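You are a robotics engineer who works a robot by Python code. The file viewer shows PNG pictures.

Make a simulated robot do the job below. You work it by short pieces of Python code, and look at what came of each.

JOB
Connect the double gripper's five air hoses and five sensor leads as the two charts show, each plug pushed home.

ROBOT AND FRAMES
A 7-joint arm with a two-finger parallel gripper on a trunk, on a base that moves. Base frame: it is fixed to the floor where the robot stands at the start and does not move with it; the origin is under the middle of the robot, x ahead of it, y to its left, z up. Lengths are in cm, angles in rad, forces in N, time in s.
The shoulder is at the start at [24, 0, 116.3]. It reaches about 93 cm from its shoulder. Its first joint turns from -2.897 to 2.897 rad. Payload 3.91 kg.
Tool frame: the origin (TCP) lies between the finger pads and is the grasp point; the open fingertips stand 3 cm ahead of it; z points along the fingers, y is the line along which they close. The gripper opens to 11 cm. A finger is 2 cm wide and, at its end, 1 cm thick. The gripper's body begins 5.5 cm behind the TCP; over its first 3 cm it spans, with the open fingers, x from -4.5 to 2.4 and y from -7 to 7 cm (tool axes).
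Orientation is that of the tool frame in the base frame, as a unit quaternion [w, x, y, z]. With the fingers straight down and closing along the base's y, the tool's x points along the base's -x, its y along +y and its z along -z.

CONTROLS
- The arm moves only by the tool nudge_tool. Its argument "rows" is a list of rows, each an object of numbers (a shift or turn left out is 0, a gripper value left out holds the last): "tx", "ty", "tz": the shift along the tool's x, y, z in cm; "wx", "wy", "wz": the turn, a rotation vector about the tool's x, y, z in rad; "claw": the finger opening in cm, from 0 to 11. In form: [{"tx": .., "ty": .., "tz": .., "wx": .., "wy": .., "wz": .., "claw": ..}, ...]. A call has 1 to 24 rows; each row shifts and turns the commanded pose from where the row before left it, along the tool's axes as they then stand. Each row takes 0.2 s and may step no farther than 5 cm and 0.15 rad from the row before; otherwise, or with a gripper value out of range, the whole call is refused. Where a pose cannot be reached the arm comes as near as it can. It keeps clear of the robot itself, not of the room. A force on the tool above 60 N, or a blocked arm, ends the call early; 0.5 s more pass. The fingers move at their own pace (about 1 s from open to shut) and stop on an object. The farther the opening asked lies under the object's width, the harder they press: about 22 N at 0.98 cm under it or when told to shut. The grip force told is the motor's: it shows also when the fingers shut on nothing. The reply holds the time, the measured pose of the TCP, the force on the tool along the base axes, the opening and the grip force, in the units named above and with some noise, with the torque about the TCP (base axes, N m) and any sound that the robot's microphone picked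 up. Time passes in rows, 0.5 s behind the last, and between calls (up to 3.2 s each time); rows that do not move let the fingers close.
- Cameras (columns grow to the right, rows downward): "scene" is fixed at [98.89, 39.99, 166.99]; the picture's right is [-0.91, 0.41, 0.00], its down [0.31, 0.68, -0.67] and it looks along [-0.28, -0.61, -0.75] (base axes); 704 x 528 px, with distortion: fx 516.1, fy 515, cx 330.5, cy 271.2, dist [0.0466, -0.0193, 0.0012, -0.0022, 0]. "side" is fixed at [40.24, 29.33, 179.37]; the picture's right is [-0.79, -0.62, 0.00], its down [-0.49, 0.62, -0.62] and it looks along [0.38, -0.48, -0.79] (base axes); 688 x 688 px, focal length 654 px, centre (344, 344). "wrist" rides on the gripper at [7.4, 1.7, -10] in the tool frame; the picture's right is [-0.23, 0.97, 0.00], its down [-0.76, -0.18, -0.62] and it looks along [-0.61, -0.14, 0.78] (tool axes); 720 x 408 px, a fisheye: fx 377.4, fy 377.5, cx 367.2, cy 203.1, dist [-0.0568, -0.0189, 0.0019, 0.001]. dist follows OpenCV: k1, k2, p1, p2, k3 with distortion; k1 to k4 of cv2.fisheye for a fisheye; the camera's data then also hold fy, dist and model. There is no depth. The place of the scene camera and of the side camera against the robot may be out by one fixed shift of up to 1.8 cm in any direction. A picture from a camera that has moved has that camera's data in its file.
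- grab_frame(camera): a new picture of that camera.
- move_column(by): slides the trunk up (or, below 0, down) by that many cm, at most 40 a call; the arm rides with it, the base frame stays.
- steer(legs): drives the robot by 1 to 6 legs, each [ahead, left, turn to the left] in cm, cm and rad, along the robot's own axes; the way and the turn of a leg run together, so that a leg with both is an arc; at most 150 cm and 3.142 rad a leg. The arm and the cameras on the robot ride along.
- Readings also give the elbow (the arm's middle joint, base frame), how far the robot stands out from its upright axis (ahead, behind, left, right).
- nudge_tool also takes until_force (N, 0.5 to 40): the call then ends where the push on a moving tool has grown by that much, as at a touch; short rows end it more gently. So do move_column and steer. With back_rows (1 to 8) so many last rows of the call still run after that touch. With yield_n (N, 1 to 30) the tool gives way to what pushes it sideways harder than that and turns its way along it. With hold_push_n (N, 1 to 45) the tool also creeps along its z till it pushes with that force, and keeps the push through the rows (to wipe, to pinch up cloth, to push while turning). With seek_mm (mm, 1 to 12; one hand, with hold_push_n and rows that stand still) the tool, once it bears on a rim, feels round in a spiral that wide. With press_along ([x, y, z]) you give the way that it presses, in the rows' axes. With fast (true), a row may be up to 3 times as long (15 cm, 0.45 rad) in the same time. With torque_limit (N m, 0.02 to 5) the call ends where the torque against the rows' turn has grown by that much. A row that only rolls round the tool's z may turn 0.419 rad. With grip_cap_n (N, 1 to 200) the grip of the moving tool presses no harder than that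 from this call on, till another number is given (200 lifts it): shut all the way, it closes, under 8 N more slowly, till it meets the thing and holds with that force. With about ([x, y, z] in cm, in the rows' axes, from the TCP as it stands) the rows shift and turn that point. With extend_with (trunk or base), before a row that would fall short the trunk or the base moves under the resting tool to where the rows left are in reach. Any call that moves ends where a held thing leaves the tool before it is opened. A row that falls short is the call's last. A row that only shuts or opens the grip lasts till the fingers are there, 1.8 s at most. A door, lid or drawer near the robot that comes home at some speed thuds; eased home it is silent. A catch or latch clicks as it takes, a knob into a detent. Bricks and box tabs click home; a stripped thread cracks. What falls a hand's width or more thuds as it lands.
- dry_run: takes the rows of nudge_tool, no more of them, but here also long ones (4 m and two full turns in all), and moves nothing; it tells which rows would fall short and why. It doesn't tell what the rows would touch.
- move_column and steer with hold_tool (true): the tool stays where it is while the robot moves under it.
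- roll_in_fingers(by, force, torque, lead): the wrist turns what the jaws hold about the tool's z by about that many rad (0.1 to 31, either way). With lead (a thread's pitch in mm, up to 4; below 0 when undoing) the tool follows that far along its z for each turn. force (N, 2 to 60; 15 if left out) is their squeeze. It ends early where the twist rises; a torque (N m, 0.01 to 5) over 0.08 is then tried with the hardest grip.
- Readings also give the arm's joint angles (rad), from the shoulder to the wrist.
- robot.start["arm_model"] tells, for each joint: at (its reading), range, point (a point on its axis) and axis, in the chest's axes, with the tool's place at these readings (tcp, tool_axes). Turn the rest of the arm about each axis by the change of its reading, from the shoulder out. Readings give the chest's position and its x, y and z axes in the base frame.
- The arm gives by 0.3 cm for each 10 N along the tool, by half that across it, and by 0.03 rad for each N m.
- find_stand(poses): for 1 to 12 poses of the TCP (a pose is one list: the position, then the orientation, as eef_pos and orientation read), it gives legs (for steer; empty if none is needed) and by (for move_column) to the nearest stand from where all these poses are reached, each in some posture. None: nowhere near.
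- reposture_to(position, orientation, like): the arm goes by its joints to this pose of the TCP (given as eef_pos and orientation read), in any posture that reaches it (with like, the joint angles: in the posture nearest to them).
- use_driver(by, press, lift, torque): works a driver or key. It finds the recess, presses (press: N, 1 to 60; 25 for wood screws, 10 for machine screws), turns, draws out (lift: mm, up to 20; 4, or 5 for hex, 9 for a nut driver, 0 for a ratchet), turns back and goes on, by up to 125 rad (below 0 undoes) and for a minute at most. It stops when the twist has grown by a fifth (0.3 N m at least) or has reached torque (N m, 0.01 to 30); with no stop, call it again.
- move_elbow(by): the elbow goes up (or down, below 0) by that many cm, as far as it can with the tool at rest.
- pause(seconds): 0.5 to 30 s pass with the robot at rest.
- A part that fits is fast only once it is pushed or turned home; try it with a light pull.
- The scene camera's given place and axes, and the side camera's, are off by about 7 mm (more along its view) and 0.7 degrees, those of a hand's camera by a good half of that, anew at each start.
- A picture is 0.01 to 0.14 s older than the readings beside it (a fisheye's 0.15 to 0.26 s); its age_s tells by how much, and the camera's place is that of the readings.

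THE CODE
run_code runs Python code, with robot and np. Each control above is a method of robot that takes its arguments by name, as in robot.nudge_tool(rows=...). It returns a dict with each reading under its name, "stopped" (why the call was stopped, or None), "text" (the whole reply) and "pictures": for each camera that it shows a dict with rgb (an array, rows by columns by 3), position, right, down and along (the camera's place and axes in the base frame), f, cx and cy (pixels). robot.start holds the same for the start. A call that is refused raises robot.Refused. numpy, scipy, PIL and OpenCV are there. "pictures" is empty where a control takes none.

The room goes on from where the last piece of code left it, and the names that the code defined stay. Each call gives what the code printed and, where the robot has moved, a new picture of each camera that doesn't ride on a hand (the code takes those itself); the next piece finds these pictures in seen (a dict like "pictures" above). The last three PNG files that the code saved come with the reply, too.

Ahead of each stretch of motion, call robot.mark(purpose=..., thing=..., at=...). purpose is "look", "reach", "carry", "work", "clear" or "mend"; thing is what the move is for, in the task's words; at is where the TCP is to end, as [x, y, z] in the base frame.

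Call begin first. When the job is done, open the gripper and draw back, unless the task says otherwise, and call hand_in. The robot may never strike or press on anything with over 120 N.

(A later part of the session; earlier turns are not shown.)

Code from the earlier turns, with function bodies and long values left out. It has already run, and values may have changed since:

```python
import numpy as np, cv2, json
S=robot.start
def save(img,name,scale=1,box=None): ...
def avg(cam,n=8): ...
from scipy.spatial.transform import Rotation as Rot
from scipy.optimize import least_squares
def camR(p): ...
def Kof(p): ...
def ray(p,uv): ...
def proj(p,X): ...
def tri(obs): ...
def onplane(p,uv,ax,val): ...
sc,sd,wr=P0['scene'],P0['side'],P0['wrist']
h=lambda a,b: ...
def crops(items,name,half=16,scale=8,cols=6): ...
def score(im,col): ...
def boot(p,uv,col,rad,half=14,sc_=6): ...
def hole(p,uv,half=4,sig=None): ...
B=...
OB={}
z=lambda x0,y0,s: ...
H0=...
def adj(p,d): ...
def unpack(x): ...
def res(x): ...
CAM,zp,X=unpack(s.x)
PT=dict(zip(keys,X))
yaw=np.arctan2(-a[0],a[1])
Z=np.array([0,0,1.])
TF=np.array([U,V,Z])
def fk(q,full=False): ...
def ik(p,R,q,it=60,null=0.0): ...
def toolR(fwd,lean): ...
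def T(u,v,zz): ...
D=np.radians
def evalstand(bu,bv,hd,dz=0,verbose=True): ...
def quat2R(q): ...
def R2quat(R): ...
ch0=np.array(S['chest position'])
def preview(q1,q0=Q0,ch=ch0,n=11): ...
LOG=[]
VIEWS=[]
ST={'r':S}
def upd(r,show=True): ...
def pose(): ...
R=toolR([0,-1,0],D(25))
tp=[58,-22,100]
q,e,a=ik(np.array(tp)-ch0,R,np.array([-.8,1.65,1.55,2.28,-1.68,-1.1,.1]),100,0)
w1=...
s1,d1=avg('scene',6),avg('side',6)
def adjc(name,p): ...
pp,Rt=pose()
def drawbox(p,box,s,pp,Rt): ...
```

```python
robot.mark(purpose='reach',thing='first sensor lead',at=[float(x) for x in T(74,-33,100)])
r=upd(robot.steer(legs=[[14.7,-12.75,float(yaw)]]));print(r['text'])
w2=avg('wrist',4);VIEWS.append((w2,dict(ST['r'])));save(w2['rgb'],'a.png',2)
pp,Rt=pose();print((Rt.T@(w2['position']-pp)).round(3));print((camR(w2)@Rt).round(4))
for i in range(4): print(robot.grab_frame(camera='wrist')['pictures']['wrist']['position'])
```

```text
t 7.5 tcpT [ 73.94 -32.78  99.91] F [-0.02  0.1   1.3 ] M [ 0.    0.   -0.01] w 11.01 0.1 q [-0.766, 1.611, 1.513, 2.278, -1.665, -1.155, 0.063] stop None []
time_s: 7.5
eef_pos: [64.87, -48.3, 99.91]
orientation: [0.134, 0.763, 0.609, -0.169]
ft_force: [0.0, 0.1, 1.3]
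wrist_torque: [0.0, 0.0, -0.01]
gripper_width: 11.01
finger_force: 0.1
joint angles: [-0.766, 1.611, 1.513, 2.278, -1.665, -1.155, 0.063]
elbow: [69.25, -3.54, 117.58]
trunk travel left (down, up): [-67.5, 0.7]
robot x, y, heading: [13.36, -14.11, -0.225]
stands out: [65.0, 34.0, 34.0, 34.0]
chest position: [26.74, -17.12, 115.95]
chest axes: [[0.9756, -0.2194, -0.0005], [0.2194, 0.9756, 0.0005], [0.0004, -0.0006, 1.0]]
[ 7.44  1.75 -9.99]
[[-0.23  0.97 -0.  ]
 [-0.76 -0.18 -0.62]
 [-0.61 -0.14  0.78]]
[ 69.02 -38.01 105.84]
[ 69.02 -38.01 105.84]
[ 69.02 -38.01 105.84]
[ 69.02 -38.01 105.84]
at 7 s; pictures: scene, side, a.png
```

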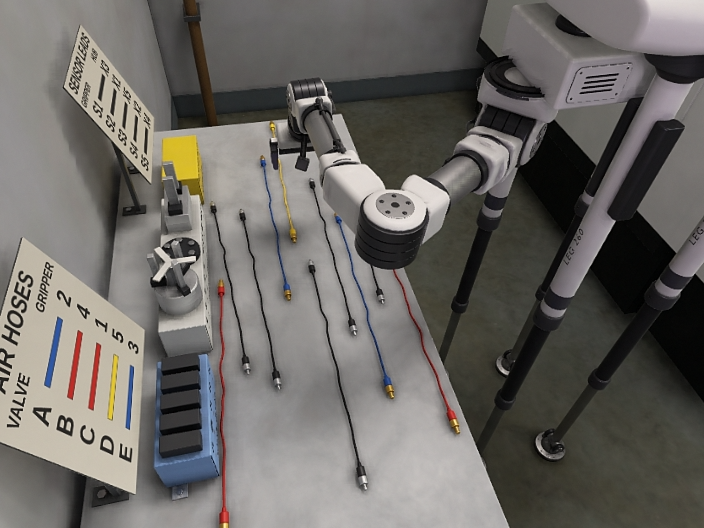

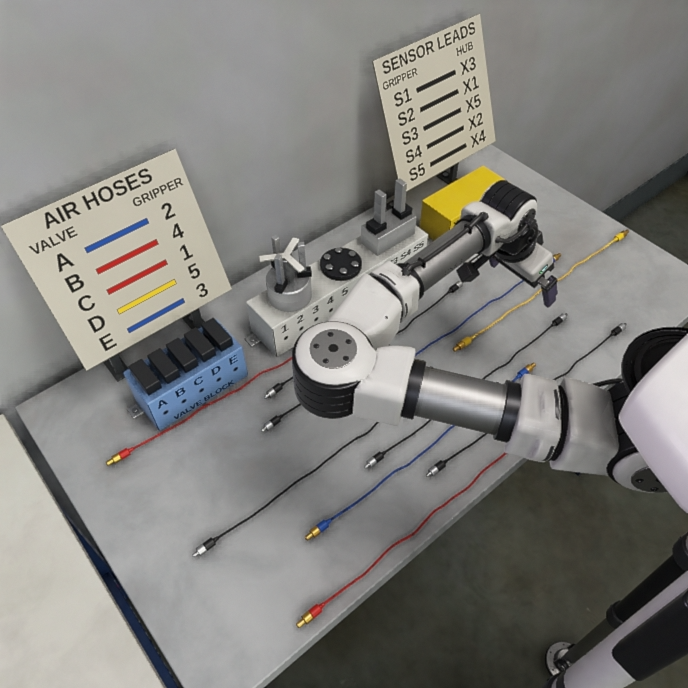

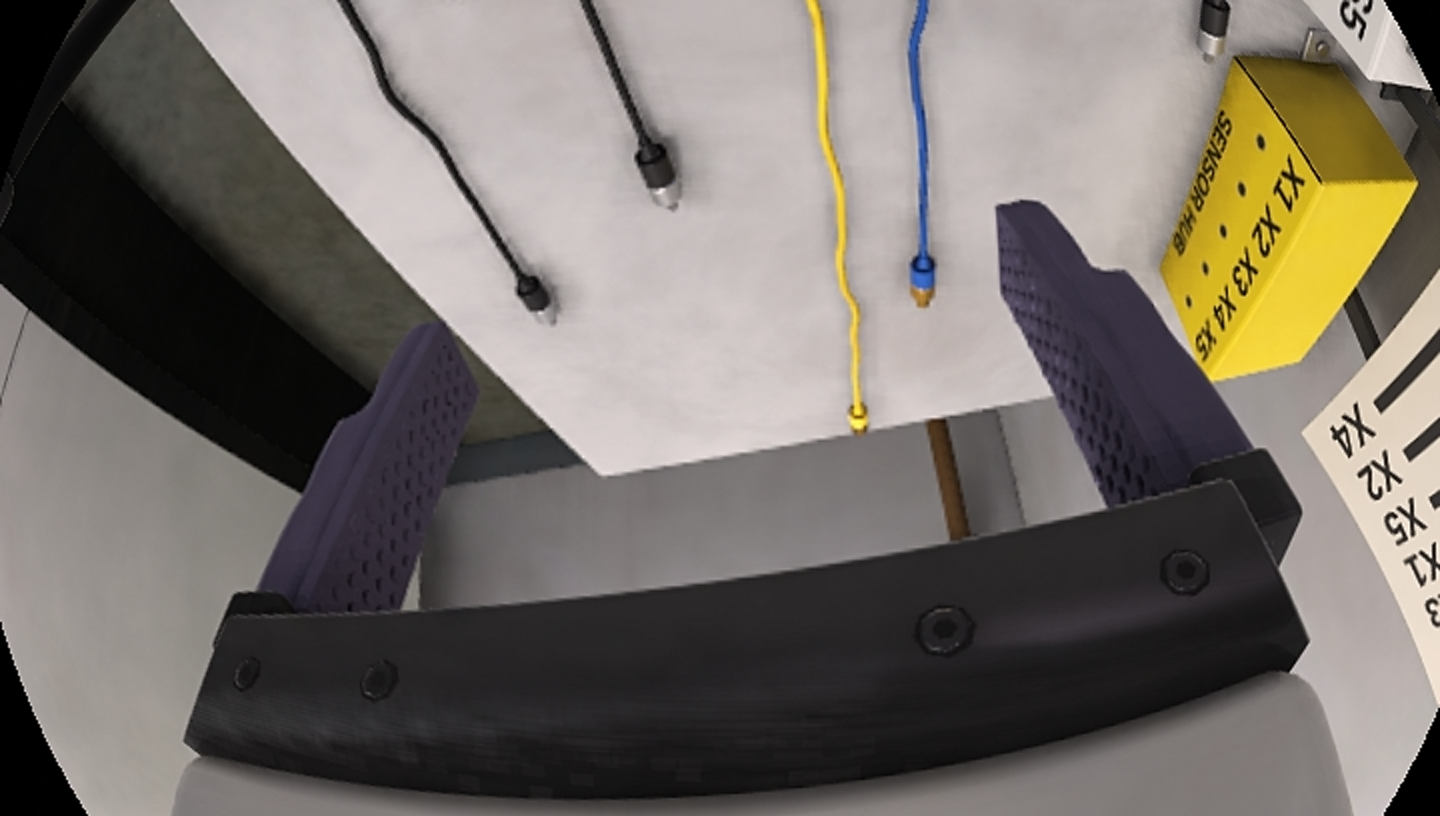

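```python
WV={'w0':wr,'w1':w1,'w2':w2}
for k in OB: OB[k]=[('w0' if c=='wrist' else c,u) for c,u in OB[k]]
def addhole(vn,d,half=4):
    for k,uv in d.items(): OB[k].append((vn,hole(WV[vn],h(*uv),half)))
addhole('w1',{'S5':(1229,334),'S4':(1254,306),'S3':(1280,277),'S2':(1306,246),'S1':(1333,212)},4)
addhole('w1',{'5':(1371,159),'4':(1397,120)},6)
addhole('w2',{'X1':(1260,142),'X2':(1242,189),'X3':(1223,231),'X4':(1206,268),'X5':(1188,301)},5)
for k,uv in {'red1R':(588,174),'aR':(698,442),'blue1R':(779,273),'bR':(821,393),'cR':(1024,54),'blue2R':(934,446),'red2R':(1335,81),'yelR':(852,513)}.items(): OB[k].append(('w1',np.array(h(*uv))))
for k,uv in {'aR':(533,293),'bR':(655,164),'blue2R':(922,274),'yelR':(858,416),'eR':(1215,17)}.items(): OB[k].append(('w2',np.array(h(*uv))))
OB['hubFLb'].append(('w2',np.array(h(1237,57))));OB['hubFLt'].append(('w2',np.array(h(1320,181))));OB['hubFRt'].append(('w2',np.array(h(1213,380))));OB['hubBRt'].append(('w2',np.array(h(1299,362))))
OB['gripFRt'].append(('w1',np.array(h(1236,405))))
OB['tableFR']=[('scene',np.array(h(682,228))),('w0',np.array(h(169,188))),('w1',np.array(h(646,539))),('w2',np.array(h(603,476)))]
HN=list(H0);BLK={k:(0 if k in 'ABCDE' else 2 if k[0]=='X' else 1) for k in HN}
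HI={**{k:i for i,k in enumerate('ABCDE')},**{str(i+1):i for i in range(5)},**{f'S{i+1}':i+4 for i in range(5)},**{f'X{i+1}':i for i in range(5)}}
def wadj(p,d):
    q=dict(p);R=camR(p);q['position']=p['position']+R.T@d[:3];Rn=(R.T@Rot.from_rotvec(d[3:6]).as_matrix()).T
    q['right'],q['down'],q['along']=Rn;return q
def holes_of(hp):
    # hp: z,pitch,gap, 3x(u,v,yaw)
    o={}
    for k in HN:
        u,v,a=hp[3+3*BLK[k]:6+3*BLK[k]];s=HI[k]*hp[1]+(hp[2] if k[0]=='S' else 0)
        o[k]=T(u+s*np.sin(a),v-s*np.cos(a),hp[0])
    return o
FING=[] # (tool point, pixel) pairs
def BA(verbose=True):
    global CAM,HE,HP,HOLE,ZP,PT
    keys=[k for k in OB if len(OB[k])>1 and k not in HN]
    allc={**CAM,**WV};X0=np.array([tri([(allc[c],u) for c,u in OB[k]])[0] for k in keys]);wn=list(WV)
    def unp(x):
        sh=x[:3];C={'scene':adj(sc,x[3:9]+np.r_[sh,0,0,0]),'side':adj(sd,x[9:15]+np.r_[sh,0,0,0])}
        for i,n in enumerate(wn): C[n]=adj(wadj(WV[n],x[15:21]),x[34+6*i:40+6*i])
        return C,x[21],x[22:34],x[34+6*len(wn):].reshape(-1,3)
    def res(x,rep=False):
        C,zp,hp,X=unp(x);r=[x[:3]/1.0,x[3:6]/.5,x[6:9]/.008,x[9:12]/.5,x[12:15]/.008,x[15:18]/.3,x[18:21]/.005,hp[[5,8,11]]/.02,[(hp[3]-hp[6])/.1,(hp[9]-hp[6])/.1]]
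        for i,n in enumerate(wn): r+= [x[34+6*i:37+6*i]/(.08 if i<2 else .02),x[37+6*i:40+6*i]/.0007]
        Pn={**dict(zip(keys,X)),**holes_of(hp)}
        for c in C:
            ks=[(k,u) for k in Pn for cc,u in OB[k] if cc==c]
            if not ks: continue
            e=proj(C[c],[Pn[k] for k,u in ks]).reshape(-1,2)-np.array([u for k,u in ks]);sg=np.array([.25 if k in HN else .7 for k,u in ks])
            r.append((e/sg[:,None]).ravel())
            if rep: print(c,'rms',np.sqrt((e**2).mean()).round(2),[(k,ee.round(1)) for (k,u),ee in zip(ks,e) if np.abs(ee).max()>1.2])
        for k in keys:
            if k in B: r.append([(Pn[k][2]-zp)/.05])
            elif k.endswith('FLb') or k=='tableFR': r.append([(Pn[k][2]-zp+.68)/.1])
        return np.concatenate(r)
    x0=np.r_[np.zeros(21),83,86.2,3.5,5,98,24.5,0,98,-.6,0,98,-44.7,0,np.zeros(6*len(wn)),X0.ravel()]
    s=least_squares(res,x0,loss='soft_l1',x_scale='jac',max_nfev=40);res(s.x,True)
    C,ZP,HP,X=unp(s.x);CAM={k:C[k] for k in('scene','side')};HE=s.x[15:21];HOLE=holes_of(HP);PT.update(dict(zip(keys,X)))
    sdv=np.sqrt(np.diag(np.linalg.pinv(s.jac.T@s.jac)))
    print('HE cam',HE.round(4),'tool',(camR(w2)@quat2R(VIEWS[1][1]['orientation'])).T@HE[:3],'sd',sdv[15:21].round(3));print('zp',ZP,sdv[21],'hp',HP.round(3).tolist(),sdv[22:34].round(3).tolist());print('views',s.x[34:34+6*len(wn)].reshape(-1,6)[:,:3].round(2).tolist())
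BA()
for k in ['dR','dL','eR','eL','red2R','red2L','hubFLt','gripFRt','gripFLt','star_f','par_FLt']: print(k,TF@PT[k])
```

```text
scene rms 0.34 [('jaw_fing', array([0.4, 1.3]))]
side rms 1.6 [('hubFRt', array([-2.4,  0.1])), ('jaw_fing', array([  0.1, -16.3]))]
w0 rms 0.28 []
w1 rms 0.34 [('tableFR', array([1.3, 0.1]))]
w2 rms 0.43 [('hubFLb', array([-1.2,  0.1]))]
HE cam [ 0.42 -0.24  0.02 -0.01  0.    0.  ] tool [0.08 0.45 0.16] sd [0.15 0.28 0.24 0.   0.   0.  ]
zp 82.4136561017104 0.3704356043688444 hp [85.724, 3.552, 5.06, 98.482, 25.584, 0.001, 98.504, 0.225, -0.001, 98.484, -44.395, 0.001] [0.37, 0.017, 0.038, 0.22, 0.288, 0.005, 0.203, 0.2, 0.002, 0.193, 0.15, 0.004]
views [[-0.03, 0.0, -0.05], [-0.01, -0.02, 0.02], [0.0, 0.0, 0.0]]
dR [ 89.45 -35.04  82.41]
dL [86.97 11.25 82.41]
eR [ 96.27 -39.27  82.41]
eL [92.38  6.93 82.41]
red2R [ 95.99 -11.73  82.4 ]
red2L [98.05 34.47 82.41]
hubFLt [ 98.45 -42.06  90.11]
gripFRt [ 98.68 -35.67  90.17]
gripFLt [98.63  2.52 90.  ]
star_f [ 98.22  -4.34 100.76]
par_FLt [100.14 -23.41  95.18]
at 7 s; pictures: none, as the robot has not moved
```

```python
from scipy.spatial.transform import Slerp
MS=[(wr,S),(w1,VIEWS[0][1]),(w2,VIEWS[1][1])]
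MS=[(quat2R(r['orientation']).T@(w['position']-r['eef_pos']),camR(w)@quat2R(r['orientation'])) for w,r in MS]
def mount():
    U_,_,Vt=np.linalg.svd(np.mean([m[1] for m in MS],0));return np.mean([m[0] for m in MS],0),U_@Vt
def snap(n=4,sample=True):
    w=avg('wrist',n);r=ST['r'];Rt=quat2R(r['orientation'])
    if sample and np.linalg.norm(r['ft_force'])<3: MS.append((Rt.T@(w['position']-r['eef_pos']),camR(w)@Rt))
    ST['w']=w;return w
def cpose(w=None):
    if w is None: w=robot.grab_frame(camera='wrist')['pictures']['wrist']
    t,M=mount();Rt=camR(w).T@M;return w['position']-Rt@t,Rt
DZ=2.8
def gpose(w=None): p,R=cpose(w);return p+DZ*R[:,2],R
def mkpath(wps,vmax=3.0,wmax=.12,rnd=.5,start=None,nmin=2,ease=True):
    # wps: list of (G,R); corners rounded; returns list of (G,R) per row
    W=[start or gpose()]+list(wps);G=np.array([w[0] for w in W]);Rs=Rot.from_matrix([w[1] for w in W])
    sl=Slerp(np.arange(len(W)),Rs);dense=[]
    L=np.maximum(np.linalg.norm(np.diff(G,axis=0),axis=1),1e-6)
    lin=lambda t:np.array([np.interp(t,np.arange(len(W)),G[:,i]) for i in range(3)])
    t0=0.
    for i in range(1,len(W)):
        if i<len(W)-1:
            d=min(L[i-1]*rnd,L[i]*rnd,8);a=i-d/L[i-1];b=i+d/L[i]
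        else: a=b=i
        for t in np.linspace(t0,a,20): dense.append((lin(t),t))
        if b>a:
            for s in np.linspace(0,1,20): dense.append(((1-s)**2*lin(a)+2*s*(1-s)*G[i]+s*s*lin(b),(1-s)**2*a+2*s*(1-s)*i+s*s*b))
        t0=b
    P=np.array([d[0] for d in dense]);tt=np.clip([d[1] for d in dense],0,len(W)-1);RR=sl(tt)
    ds=np.hypot(np.linalg.norm(np.diff(P,axis=0),axis=1)/vmax,(RR[:-1].inv()*RR[1:]).magnitude()/wmax)+1e-9;c=np.r_[0,np.cumsum(ds)]
    n=max(nmin,int(np.ceil(c[-1]+(2 if ease else 0))))
    v=np.minimum(1,np.minimum((np.arange(n)+1)/2.5,(n-np.arange(n))/3.5)) if ease else np.ones(n)
    while c[-1]/v.sum()*v.max()>1.02:
        n+=1;v=np.minimum(1,np.minimum((np.arange(n)+1)/2.5,(n-np.arange(n))/3.5)) if ease else np.ones(n)
    s=np.cumsum(v)/v.sum()*c[-1]
    Pq=np.c_[[np.interp(s,c,P[:,i]) for i in range(3)]].T;Rq=sl(np.clip(np.interp(s,c,tt),0,len(W)-1)).as_matrix()
    return W[0],list(zip(Pq,Rq))
def torows(st,seq,claw=None):
    rows=[];p=st[0]-DZ*st[1][:,2];R=st[1]
    for i,(g,Rn) in enumerate(seq):
        pn=g-DZ*Rn[:,2];t=R.T@(pn-p);w=Rot.from_matrix(R.T@Rn).as_rotvec()
        row=dict(zip(('tx','ty','tz','wx','wy','wz'),[float(x) for x in np.r_[t,w]]))
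        if claw is not None:
            c=claw(i,len(seq)) if callable(claw) else claw
            if c is not None: row['claw']=float(c)
        rows.append(row);p,R=pn,Rn
    return rows
def move(wps,claw=None,dry=False,vmax=3.0,wmax=.125,rnd=.5,nmin=2,ease=True,**kw):
    st,seq=mkpath(wps,vmax,wmax,rnd,nmin=nmin,ease=ease);rows=torows(st,seq,claw)
    if dry:
        print(len(rows),'rows')
        if len(rows)>24: k=-(-len(seq)//24);rows=torows(st,seq[::-1][::k][::-1])
        print(robot.dry_run(rows=rows)['text']);return
    for i in range(0,len(rows),24):
        r=upd(robot.nudge_tool(rows=rows[i:i+24],**kw))
        if r['stopped']: break
    g,R=gpose();print('  G',TF@g,'err',TF@(g-wps[-1][0]),'rot err',(TF@Rot.from_matrix(R@wps[-1][1].T).as_rotvec()).round(3).tolist(),len(rows),'rows')
    return r
def mark(p,th,g,R): robot.mark(purpose=p,thing=th,at=[float(x) for x in g-DZ*R[:,2]])
f=PT['dR']-PT['dL'];f/=np.linalg.norm(f);Rg=toolR(f,D(25));g=PT['dR']+Z*6-f*2.5
move([(g,Rg)],dry=True)
mark('reach','sensor lead S3-X5, hub plug',g,Rg)
move([(g,Rg)],claw=3.2)
w3=snap();save(w3['rgb'],'a.png',2);print(mount()[0],MS[-1][0])
```

```text
8 rows
every row is in reach
t 9.5 tcpT [ 89.21 -31.4   91.19] F [ 0.11 -0.49  0.3 ] M [ 0.   -0.02 -0.01] w 3.23 0.0 q [-0.658, 1.456, 1.644, 1.784, -1.621, -1.122, 0.435] stop None ["joints allow a turn about the tool's z of: [2.443, -3.491]"]
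  G [ 89.34 -32.7   88.65] err [ 0.02 -0.16  0.24] rot err [-0.002, -0.001, -0.005] 8 rows
[ 7.36  1.75 -9.95] [ 7.29  1.82 -9.9 ]
at 10 s; pictures: scene, side, a.png
```

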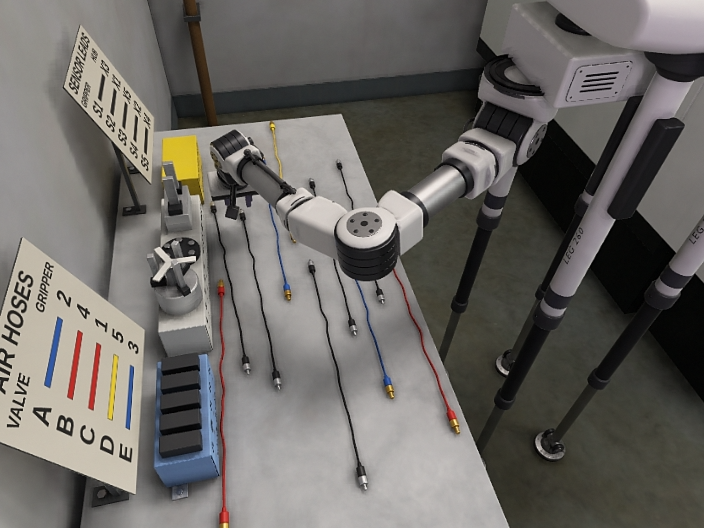

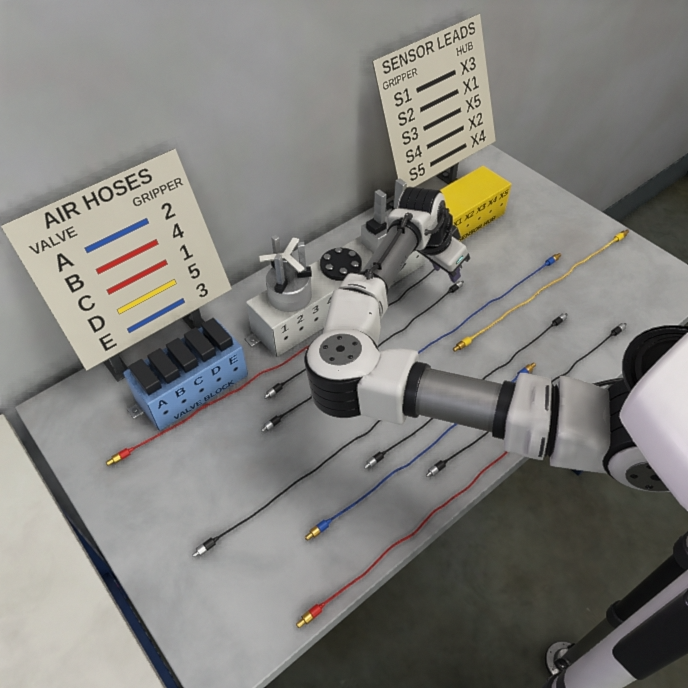

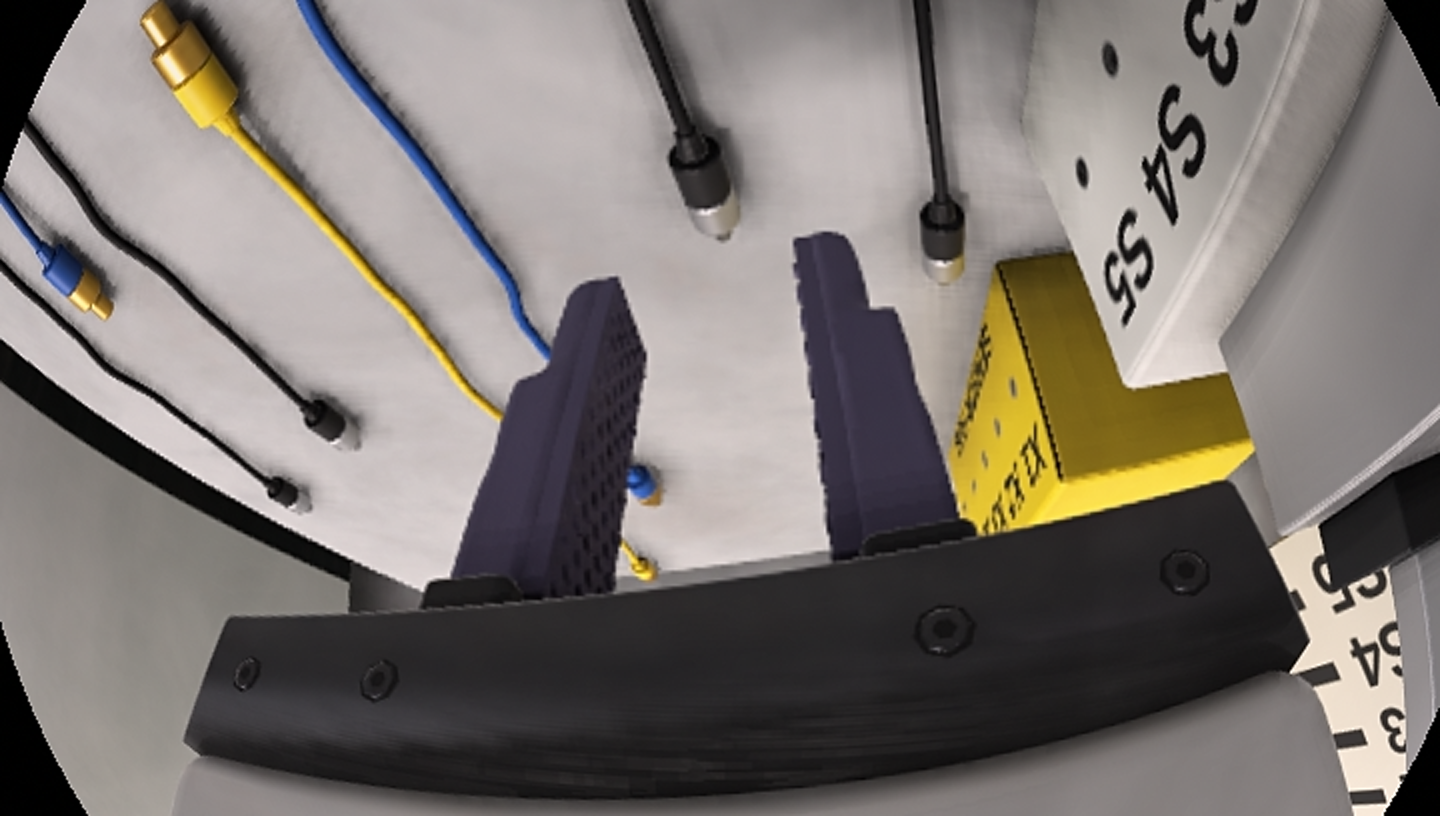

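```python
def gam(p,g=.6): q=dict(p);q['rgb']=np.clip(255*(p['rgb']/255.)**g,0,255).astype(np.uint8);return q
crops([(gam(w2),h(443,335),'L11'),(gam(w2),h(470,380),'L11f'),(gam(w2),h(1005,215),'R11'),(gam(w2),h(1005,285),'R11f'),(gam(w3),h(615,285),'L3'),(gam(w3),h(640,345),'L3f'),(gam(w3),h(805,245),'R3'),(gam(w3),h(880,310),'R3s')],'a.png',half=16,scale=11,cols=4)
save(gam(w3)['rgb'],'b.png',8,(320,45,500,150))
save(w3['rgb'],'c.png',8,(60,0,160,80))
```

```text
at 10 s; pictures: a.png, b.png, c.png
```

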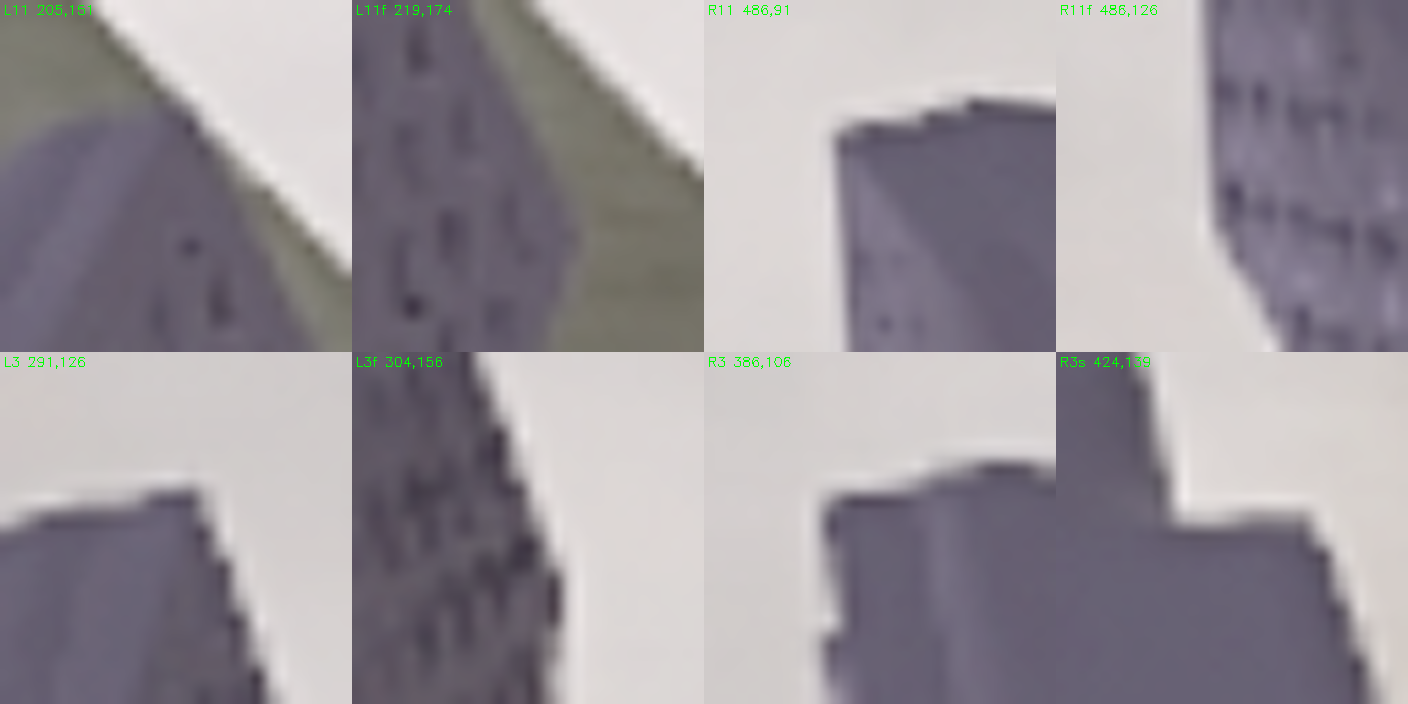

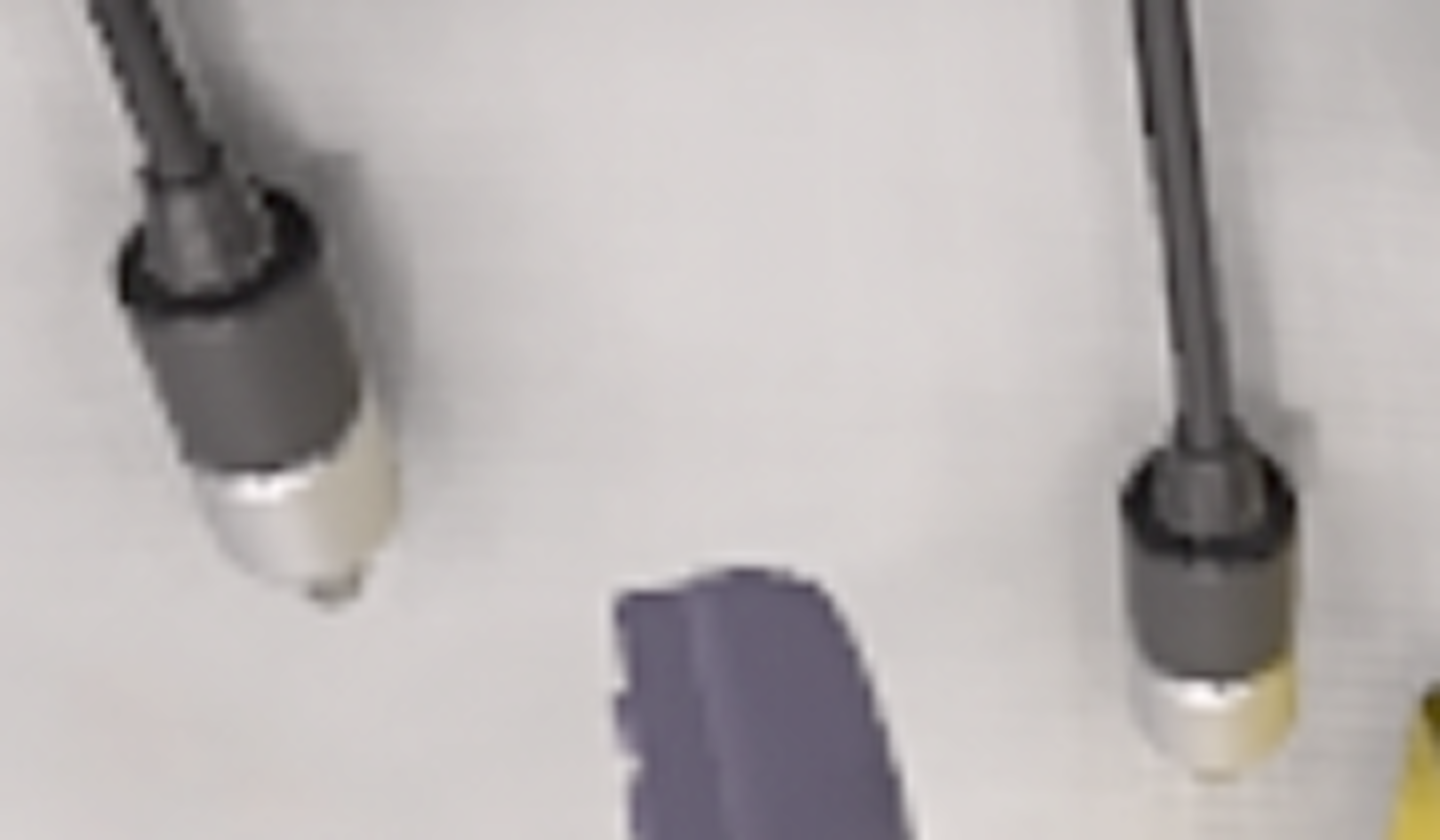

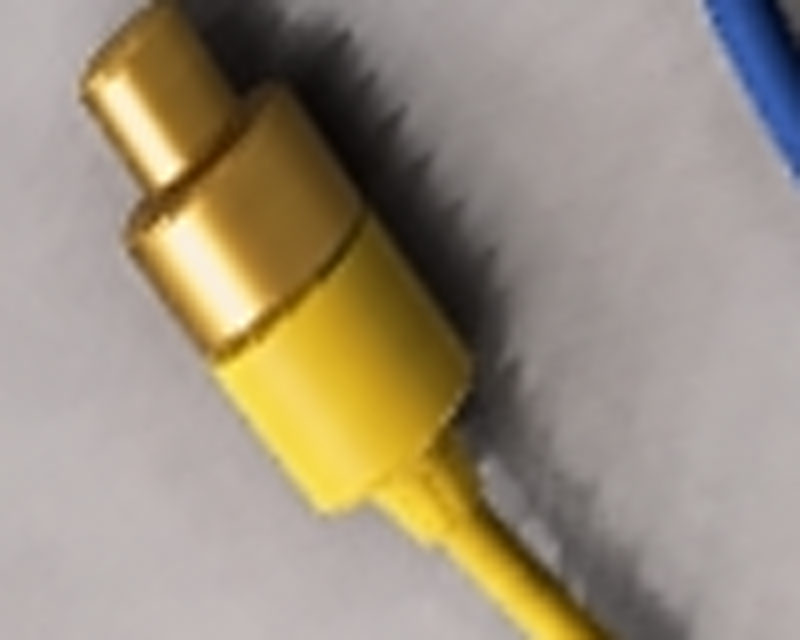

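```python
WV['w3']=w3
addhole('w3',{'S5':(1082,172),'S4':(1110,58)},10)
addhole('w3',{'X1':(1013,387),'X2':(997,427),'X3':(985,460)},5)
OB['hubFLb'].append(('w3',np.array(h(997,263))));OB['hubFLt'].append(('w3',np.array(h(1061,480))));OB['gripFRt'].append(('w3',np.array(h(1128,388))))
for k,uv in {'dR':(700,172),'eR':(942,230),'yelL':(206,93),'blue1R':(65,272),'bR':(325,420),'aR':(283,493),'blue2R':(641,482)}.items(): OB[k].append(('w3',np.array(h(*uv))))
OB.pop('jaw_fing',None)
c11=lambda x0,y0,a,b:np.array(z(x0,y0,11)(a,b))
FING=[((1,-1,11.01),c11(205,151,178,103)),((-1,-1,11.01),c11(219,174,582-352,232)),((1,1,11.01),c11(486,91,835-704,128)),((-1,1,11.01),c11(486,126,1215-1056,232)),
((1,-1,3.22),c11(291,126,200,487-352)),((-1,-1,3.22),c11(304,156,565-352,585-352)),((1,1,3.22),c11(386,106,820-704,497-352))]
def toolcam(he):
    t,M=mount();q=dict(wr);q['position']=t;q['right'],q['down'],q['along']=M;return wadj(q,he)
def fres(he,fp): # fp: half width x, y offset, tip z, x centre
    p=toolcam(he);return np.concatenate([proj(p,[fp[3]+sx*fp[0],sy*(w/2+fp[1]),fp[2]])-uv for (sx,sy,w),uv in FING])
s=least_squares(lambda x:np.r_[fres(np.r_[x[:3],HE[3:]],[x[3],x[4],3,0])/.4],np.r_[HE[:3],1,0]);print(s.x.round(3),toolcam(np.r_[s.x[:3],HE[3:]])['position'],s.fun)
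BA();print(toolcam(HE)['position'])
s=least_squares(lambda x:fres(HE,x),[1,0,3,0]);print(s.x.round(3),s.fun)
```

```text
[ 0.3  -0.29  0.48  0.96  0.07] [ 7.22  2.02 -9.39] [ 1.13 -0.55 -0.22  1.78  0.19 -0.44 -0.33 -3.84 -0.55 -0.39  0.42  2.51 -0.3   1.04]
scene rms 0.31 []
side rms 0.33 [('hubFRt', array([-2.4,  0.1]))]
w0 rms 0.32 []
w1 rms 0.39 [('tableFR', array([ 1.4, -0. ]))]
w2 rms 0.56 [('eR', array([-0. , -1.4])), ('hubFLb', array([-1.5, -0.1]))]
w3 rms 0.25 []
HE cam [ 0.39 -0.06  0.21 -0.01  0.    0.  ] tool [-0.17  0.36  0.21] sd [0.14 0.25 0.24 0.   0.   0.  ]
zp 82.85072104113938 0.3348894203508557 hp [86.176, 3.509, 5.005, 98.062, 24.896, 0.0, 98.075, -0.165, -0.001, 98.042, -44.309, -0.0] [0.333, 0.012, 0.035, 0.18, 0.238, 0.005, 0.158, 0.178, 0.002, 0.138, 0.129, 0.003]
views [[-0.02, 0.01, -0.06], [0.03, -0.14, 0.09], [0.0, 0.0, 0.04], [-0.0, 0.0, -0.05]]
[ 7.19  2.11 -9.74]
[ 0.98  0.14  2.9  -0.17] [ 0.6  -0.03  0.09  0.85 -1.79 -0.09 -1.8  -1.45 -2.03  0.36 -1.49  1.4  -0.05  0.37]
at 10 s; pictures: none, as the robot has not moved
```

```python
FW=np.repeat([.5,1.2,.5,2,.5,2,.5],2)
EXTRA=[]
def BA(verbose=True):
    global CAM,HE,HP,HOLE,ZP,PT,FP
    keys=[k for k in OB if len(OB[k])>1 and k not in HN]
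    allc={**CAM,**WV};X0=np.array([tri([(allc[c],u) for c,u in OB[k]])[0] for k in keys]);wn=list(WV)
    def unp(x):
        sh=x[:3];C={'scene':adj(sc,x[3:9]+np.r_[sh,0,0,0]),'side':adj(sd,x[9:15]+np.r_[sh,0,0,0])}
        for i,n in enumerate(wn): C[n]=adj(wadj(WV[n],x[15:21]),x[38+6*i:44+6*i])
        return C,x[21],x[22:34],x[38+6*len(wn):].reshape(-1,3)
    def res(x,rep=False):
        C,zp,hp,X=unp(x);r=[x[:3]/1.0,x[3:6]/.5,x[6:9]/.008,x[9:12]/.5,x[12:15]/.008,x[15:18]/.3,x[18:21]/.005,hp[[5,8,11]]/.005,[(hp[3]-hp[6])/.05,(hp[9]-hp[6])/.05,(hp[1]-3.5)/.002,(hp[2]-5)/.01]]
        r+=[(x[34:38]-[1,0,3,0])/[.05,.1,.07,.05],fres(x[15:21],x[34:38])/FW]
        for i,n in enumerate(wn): r+= [x[38+6*i:41+6*i]/(.08 if i<2 else .025),x[41+6*i:44+6*i]/.0007]
        Pn={**dict(zip(keys,X)),**holes_of(hp)}
        for c in C:
            ks=[(k,u) for k in Pn for cc,u in OB[k] if cc==c]
            if not ks: continue
            e=proj(C[c],[Pn[k] for k,u in ks]).reshape(-1,2)-np.array([u for k,u in ks]);sg=np.array([.25 if k in HN else .7 for k,u in ks])
            r.append((e/sg[:,None]).ravel())
            if rep: print(c,'rms',np.sqrt((e**2).mean()).round(2),[(k,ee.round(1)) for (k,u),ee in zip(ks,e) if np.abs(ee).max()>1.2])
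        for k in keys:
            if k in B: r.append([(Pn[k][2]-zp)/.05])
            elif k.endswith('FLb') or k=='tableFR': r.append([(Pn[k][2]-zp+.68)/.1])
        return np.concatenate(r)
    x0=np.r_[np.zeros(21),83,86.2,3.5,5,98,24.5,0,98,-.6,0,98,-44.7,0,1,0,3,0,np.zeros(6*len(wn)),X0.ravel()]
    s=least_squares(res,x0,loss='soft_l1',x_scale='jac',max_nfev=40);res(s.x,True)
    C,ZP,HP,X=unp(s.x);CAM={k:C[k] for k in('scene','side')};HE=s.x[15:21];FP=s.x[34:38];HOLE=holes_of(HP);PT.update(dict(zip(keys,X)))
    sdv=np.sqrt(np.diag(np.linalg.pinv(s.jac.T@s.jac)))
    print('HE cam',HE.round(4).tolist(),'tool',toolcam(HE)['position'],'sd',sdv[15:21].round(3).tolist(),'FP',FP);print('zp',ZP,sdv[21],'hp',HP.round(3).tolist(),sdv[22:34].round(3).tolist());print('views',s.x[38:38+6*len(wn)].reshape(-1,6)[:,:3].round(2).tolist())
BA()
from scipy.ndimage import map_coordinates
# plug: list of (s0,s1,r); s=0 at the collar's front face
DIM={'hose':dict(Lp=1.2,rp=.38,Lc=1.25,rc=.68,Lb=1.6,rb=.7),'lead':dict(Lp=1.0,rp=.25,Lc=1.25,rc=.65,Lb=1.6,rb=.68)}
def segs(d): return [(0,d['Lp'],d['rp']),(-d['Lc'],0,d['rc']),(-d['Lc']-d['Lb'],-d['Lc'],d['rb'])]
def basis(a):
    e1=np.cross(a,Z);e1/=np.linalg.norm(e1);return e1,np.cross(e1,a)
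def contour_spec(p,o,a,d):
    e1,e2=basis(a);c=p['position']-o;cs=c@a;phi=np.arctan2(c@e2,c@e1);rho=np.hypot(c@e1,c@e2);sp=[]
    for j,(s0,s1,r) in enumerate(segs(d)):
        al=np.arccos(r/rho)
        for sg in(-1,1):
            for t in np.linspace(.12,.88,7): sp.append((j,t,sg,'s'))
        for t,facing in((0,cs<s0),(1,cs>s1)):
            if (j==0 and t==0) or (j==1 and t==0): continue
            full=facing and not (j==2 and t==1)
            for x in (np.linspace(-np.pi,np.pi,20,endpoint=False) if full else np.linspace(-.8,.8,11 if j else 5)*al): sp.append((j,t,x,'r'))
    P,_=contour_pts(p,o,a,d,sp);vis=np.ones(len(P),bool)
    sg_=segs(d)+[(-d['Lc']-d['Lb']-.8,-d['Lc']-d['Lb'],.42),(-d['Lc']-d['Lb']-3,-d['Lc']-d['Lb'],.3)]
    dv=p['position']-P;dv/=np.linalg.norm(dv,axis=1)[:,None]
    for t in np.arange(.06,4,.06):
        Q=P+t*dv-o;s=Q@a;rr=np.linalg.norm(Q-s[:,None]*a,axis=1)
        for s0,s1,r in sg_: vis&=~((s>s0)&(s<s1)&(rr<r-.035))
    return [x for x,v in zip(sp,vis) if v]
def contour_pts(p,o,a,d,sp):
    e1,e2=basis(a);c=p['position']-o;phi=np.arctan2(c@e2,c@e1);rho=np.hypot(c@e1,c@e2);sg=np.array(segs(d))
    j=np.array([x[0] for x in sp]);t=np.array([x[1] for x in sp],float);x=np.array([x[2] for x in sp],float);sil=np.array([x[3]=='s' for x in sp])
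    r=sg[j,2];ang=phi+np.where(sil,x*np.arccos(r/rho),x);s=sg[j,0]+t*(sg[j,1]-sg[j,0])
    P=o+s[:,None]*a+r[:,None]*(np.cos(ang)[:,None]*e1+np.sin(ang)[:,None]*e2)
    Tn=np.where(sil[:,None],a,-np.sin(ang)[:,None]*e1+np.cos(ang)[:,None]*e2)
    return P,Tn
def edges(p,o,a,d,rng,mask=None):
    sp=contour_spec(p,o,a,d);P,Tn=contour_pts(p,o,a,d,sp);u=proj(p,P);tn=proj(p,P+.01*Tn)-u;tn/=np.linalg.norm(tn,axis=1)[:,None];n=np.c_[-tn[:,1],tn[:,0]]
    if '_f' not in p: p['_f']=cv2.GaussianBlur(p['rgb'].astype(np.float32),(0,0),.6)
    ts=np.arange(-rng-.5,rng+.51,.25);Q=u[:,None]+ts[None,:,None]*n[:,None]
    pr=np.stack([map_coordinates(p['_f'][...,c],[Q[...,1],Q[...,0]],order=1,mode='nearest') for c in range(3)],-1)
    g=np.linalg.norm(pr[:,4:]-pr[:,:-4],axis=2);tt=ts[2:-2];gw=g*np.exp(-(tt/(1.2*rng))**2/2);i=gw.argmax(1);gm=g[np.arange(len(i)),i]
    wv=np.clip(g-.7*gm[:,None],0,None)*(np.abs(tt[None]-tt[i][:,None])<=1.01);off=(wv*tt).sum(1)/(wv.sum(1)+1e-9)
    wt=np.clip(gm/40,0,1)*(i>0)*(i<len(tt)-1)*(u[:,0]>2)*(u[:,1]>2)*(u[:,0]<p['rgb'].shape[1]-3)*(u[:,1]<p['rgb'].shape[0]-3)
    if mask is not None: wt=wt*mask(P,u)
    return sp,u+off[:,None]*n,n,wt
def axis(yw,pt=0): return np.array([np.cos(yw)*np.cos(pt),np.sin(yw)*np.cos(pt),np.sin(pt)])
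def fitplug(ps,o,a,kind,zsd=.001,psd=.0001,free=(),z0=None,rngs=(5,3,2,1.5),mask=None):
    d=dict(DIM[kind]);x=np.r_[o,np.arctan2(a[1],a[0]),np.arcsin(a[2]),[d[k] for k in free]];z0=o[2] if z0 is None else z0;p0=x[4];x0=x.copy()
    def un(x): dd=dict(d);dd.update(zip(free,x[5:]));return x[:3],axis(x[3],x[4]),dd
    for rg in rngs:
        E=[edges(p,*un(x),rg,mask) for p in ps]
        def res(x):
            o,a,dd=un(x);r=[[(x[2]-z0)/zsd*.4,(x[4]-p0)/psd*.4],(x[5:]-x0[5:])/.5]
            for p,(sp,u,n,wt) in zip(ps,E): r.append(((proj(p,contour_pts(p,o,a,dd,sp)[0])-u)*n).sum(1)*wt)
            return np.concatenate(r)
        s=least_squares(res,x,loss='cauchy',f_scale=max(.4,rg/4),x_scale='jac');x=s.x
    o,a,dd=un(x);return o,a,dd,float(np.sqrt(np.mean(s.fun**2)))
def overlay(p,o,a,d,half=40,s=7,extra=()):
    c=np.round(proj(p,o-1.2*a)).astype(int);im=cv2.copyMakeBorder(p['rgb'],half+50,half+50,half+50,half+50,cv2.BORDER_CONSTANT)[c[1]+50:c[1]+50+2*half,c[0]+50:c[0]+50+2*half]
    im=cv2.resize(im,None,fx=s,fy=s,interpolation=cv2.INTER_CUBIC);im=np.clip(255*(im/255.)**.75,0,255).astype(np.uint8)
    P,_=contour_pts(p,o,a,d,contour_spec(p,o,a,d))
    for u in proj(p,P): cv2.circle(im,tuple(np.round((u-c+half+.5)*s-.5).astype(int)),2,(0,255,0),-1)
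    for X in extra: cv2.circle(im,tuple(np.round((proj(p,X)-c+half+.5)*s-.5).astype(int)),3,(255,0,255),-1)
    return im
W=lambda w:wadj(w,HE)
def unit(v): return v/np.linalg.norm(v)
tl=[]
for k,k2,kind,vs in[('dR','dL','lead',[w3]),('eR','eL','lead',[w3]),('yelL','yelR','hose',[w3]),('red1R','red1L','hose',[w1]),('cR','cL','lead',[w1]),('bR','bL','lead',[w2])]:
    a=unit((PT[k]-PT[k2])*[1,1,0]);ps=[W(v) for v in vs];o=PT[k]+2.05*a;o[2]=ZP
    o,a,dd,e=fitplug(ps,o,a,kind,free=('Lp','rp','Lc','rc','Lb','rb'));print(k,TF@o,TF@a,{k:round(float(v),3) for k,v in dd.items()},e);tl.append(overlay(ps[0],o,a,dd,36,6))
save(np.vstack([np.hstack(tl[:3]),np.hstack(tl[3:])]),'a.png')
```

```text
scene rms 0.31 []
side rms 0.33 [('hubFRt', array([-2.4,  0.1]))]
w0 rms 0.33 []
w1 rms 0.38 [('tableFR', array([ 1.4, -0.1]))]
w2 rms 0.53 [('eR', array([-0.1, -1.4])), ('hubFLb', array([-1.5, -0.1]))]
w3 rms 0.27 []
HE cam [0.3079, -0.2685, 0.4716, -0.013, 0.0007, 0.0012] tool [ 7.21  2.03 -9.41] sd [0.025, 0.066, 0.082, 0.001, 0.001, 0.001] FP [0.96 0.07 2.98 0.  ]
zp 82.56507958419816 0.1186651399715754 hp [85.883, 3.5, 5.0, 97.945, 24.687, 0.0, 97.957, -0.329, -0.001, 97.949, -44.383, -0.0] [0.118, 0.002, 0.01, 0.071, 0.098, 0.003, 0.058, 0.077, 0.001, 0.044, 0.083, 0.002]
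views [[-0.01, -0.02, -0.07], [0.03, -0.18, 0.08], [0.0, 0.0, 0.07], [-0.01, 0.01, -0.08]]
dR [ 89.05 -37.31  82.57] [ 0.05 -1.    0.  ] {'Lp': 0.799, 'rp': 0.211, 'Lc': 1.282, 'rc': 0.688, 'Lb': 1.554, 'rb': 0.674} 0.4470224270587237
eR [ 95.98 -41.49  82.57] [ 0.09 -1.    0.  ] {'Lp': 0.855, 'rp': 0.247, 'Lc': 1.301, 'rc': 0.677, 'Lb': 1.453, 'rb': 0.701} 0.32901865636295674
yelL [ 77.87 -25.18  82.57] [ 0.03  1.   -0.  ] {'Lp': 1.225, 'rp': 0.328, 'Lc': 1.228, 'rc': 0.695, 'Lb': 1.527, 'rb': 0.697} 0.36939248300580513
red1R [ 57.32 -23.45  82.57] [-0. -1.  0.] {'Lp': 0.494, 'rp': 0.338, 'Lc': 1.899, 'rc': 0.667, 'Lb': 1.51, 'rb': 0.666} 0.40959397599399333
cR [ 75.27 -16.4   82.57] [-0. -1.  0.] {'Lp': 0.869, 'rp': 0.254, 'Lc': 1.126, 'rc': 0.712, 'Lb': 1.496, 'rb': 0.675} 0.2902167656484405
bR [ 70.18 -46.18  82.57] [ 0. -1. -0.] {'Lp': 0.8, 'rp': 0.227, 'Lc': 1.238, 'rc': 0.684, 'Lb': 1.518, 'rb': 0.667} 0.40687204674146304
at 10 s; pictures: a.png
```

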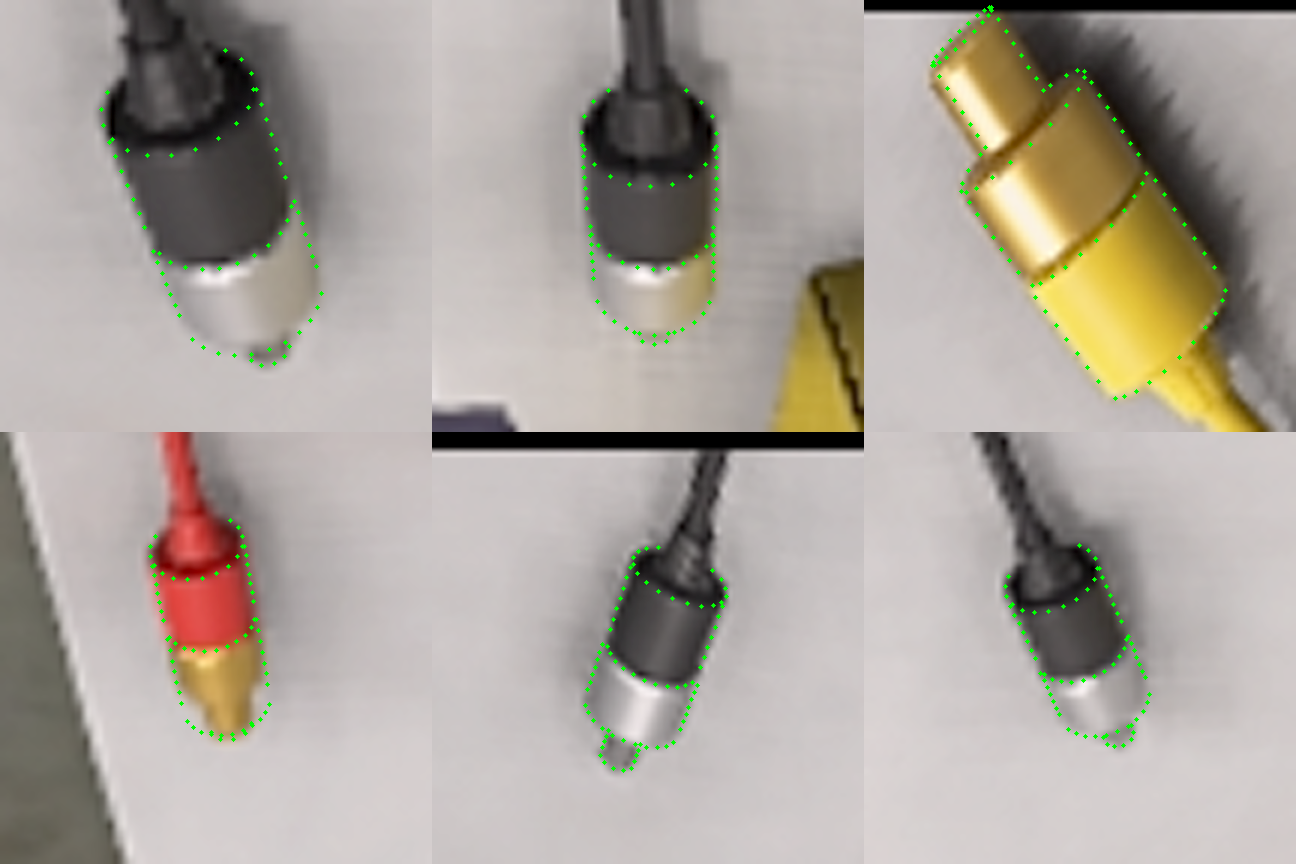

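```python
DIM={'hose':dict(Lp=1.2,rp=.36,Lc=1.26,rc=.69,Lb=1.54,rb=.69),'lead':dict(Lp=.82,rp=.24,Lc=1.26,rc=.685,Lb=1.54,rb=.685)}
a=unit((PT['dR']-PT['dL'])*[1,1,0]);o=PT['dR']+2.03*a;o[2]=ZP
o,a,dd,e=fitplug([W(w3)],o,a,'lead');print(TF@o,TF@a,e)
SG=1.55
Rg=toolR(a,D(25));g=o-SG*a
move([(g+Z*1.5,Rg),(g+Z*.1,Rg)],vmax=1.5,until_force=5)
w4=snap();
o2,a2,dd,e=fitplug([W(w4)],o,a,'lead');print(TF@o2,TF@a2,e)
o3,a3,dd,e=fitplug([W(w3),W(w4)],o2,a2,'lead',zsd=1,psd=.1);print(TF@o3,TF@a3,e)
save(overlay(W(w4),o2,a2,dd,70,7,extra=[gpose(w4)[0]]),'a.png');save(w4['rgb'],'b.png',2)
```

```text
[ 89.05 -37.26  82.57] [ 0.05 -1.   -0.  ] 0.3492463972808647
t 12.8 tcpT [ 88.94 -34.27  85.1 ] F [-0.94  0.09  2.6 ] M [-0.01  0.07  0.01] w 3.24 0.8 q [-0.581, 1.389, 1.737, 1.723, -1.536, -1.028, 0.41] stop None ["joints allow a turn about the tool's z of: [2.443, -3.316]"]
  G [ 88.94 -35.48  82.72] err [-0.04  0.24  0.05] rot err [-0.002, -0.0, 0.002] 7 rows
[ 88.97 -37.13  82.57] [ 0.05 -1.   -0.  ] 0.40319234093378853
[ 88.97 -37.58  82.3 ] [ 0.03 -1.    0.01] 0.5749845180560821
at 13 s; pictures: scene, side, a.png, b.png
```

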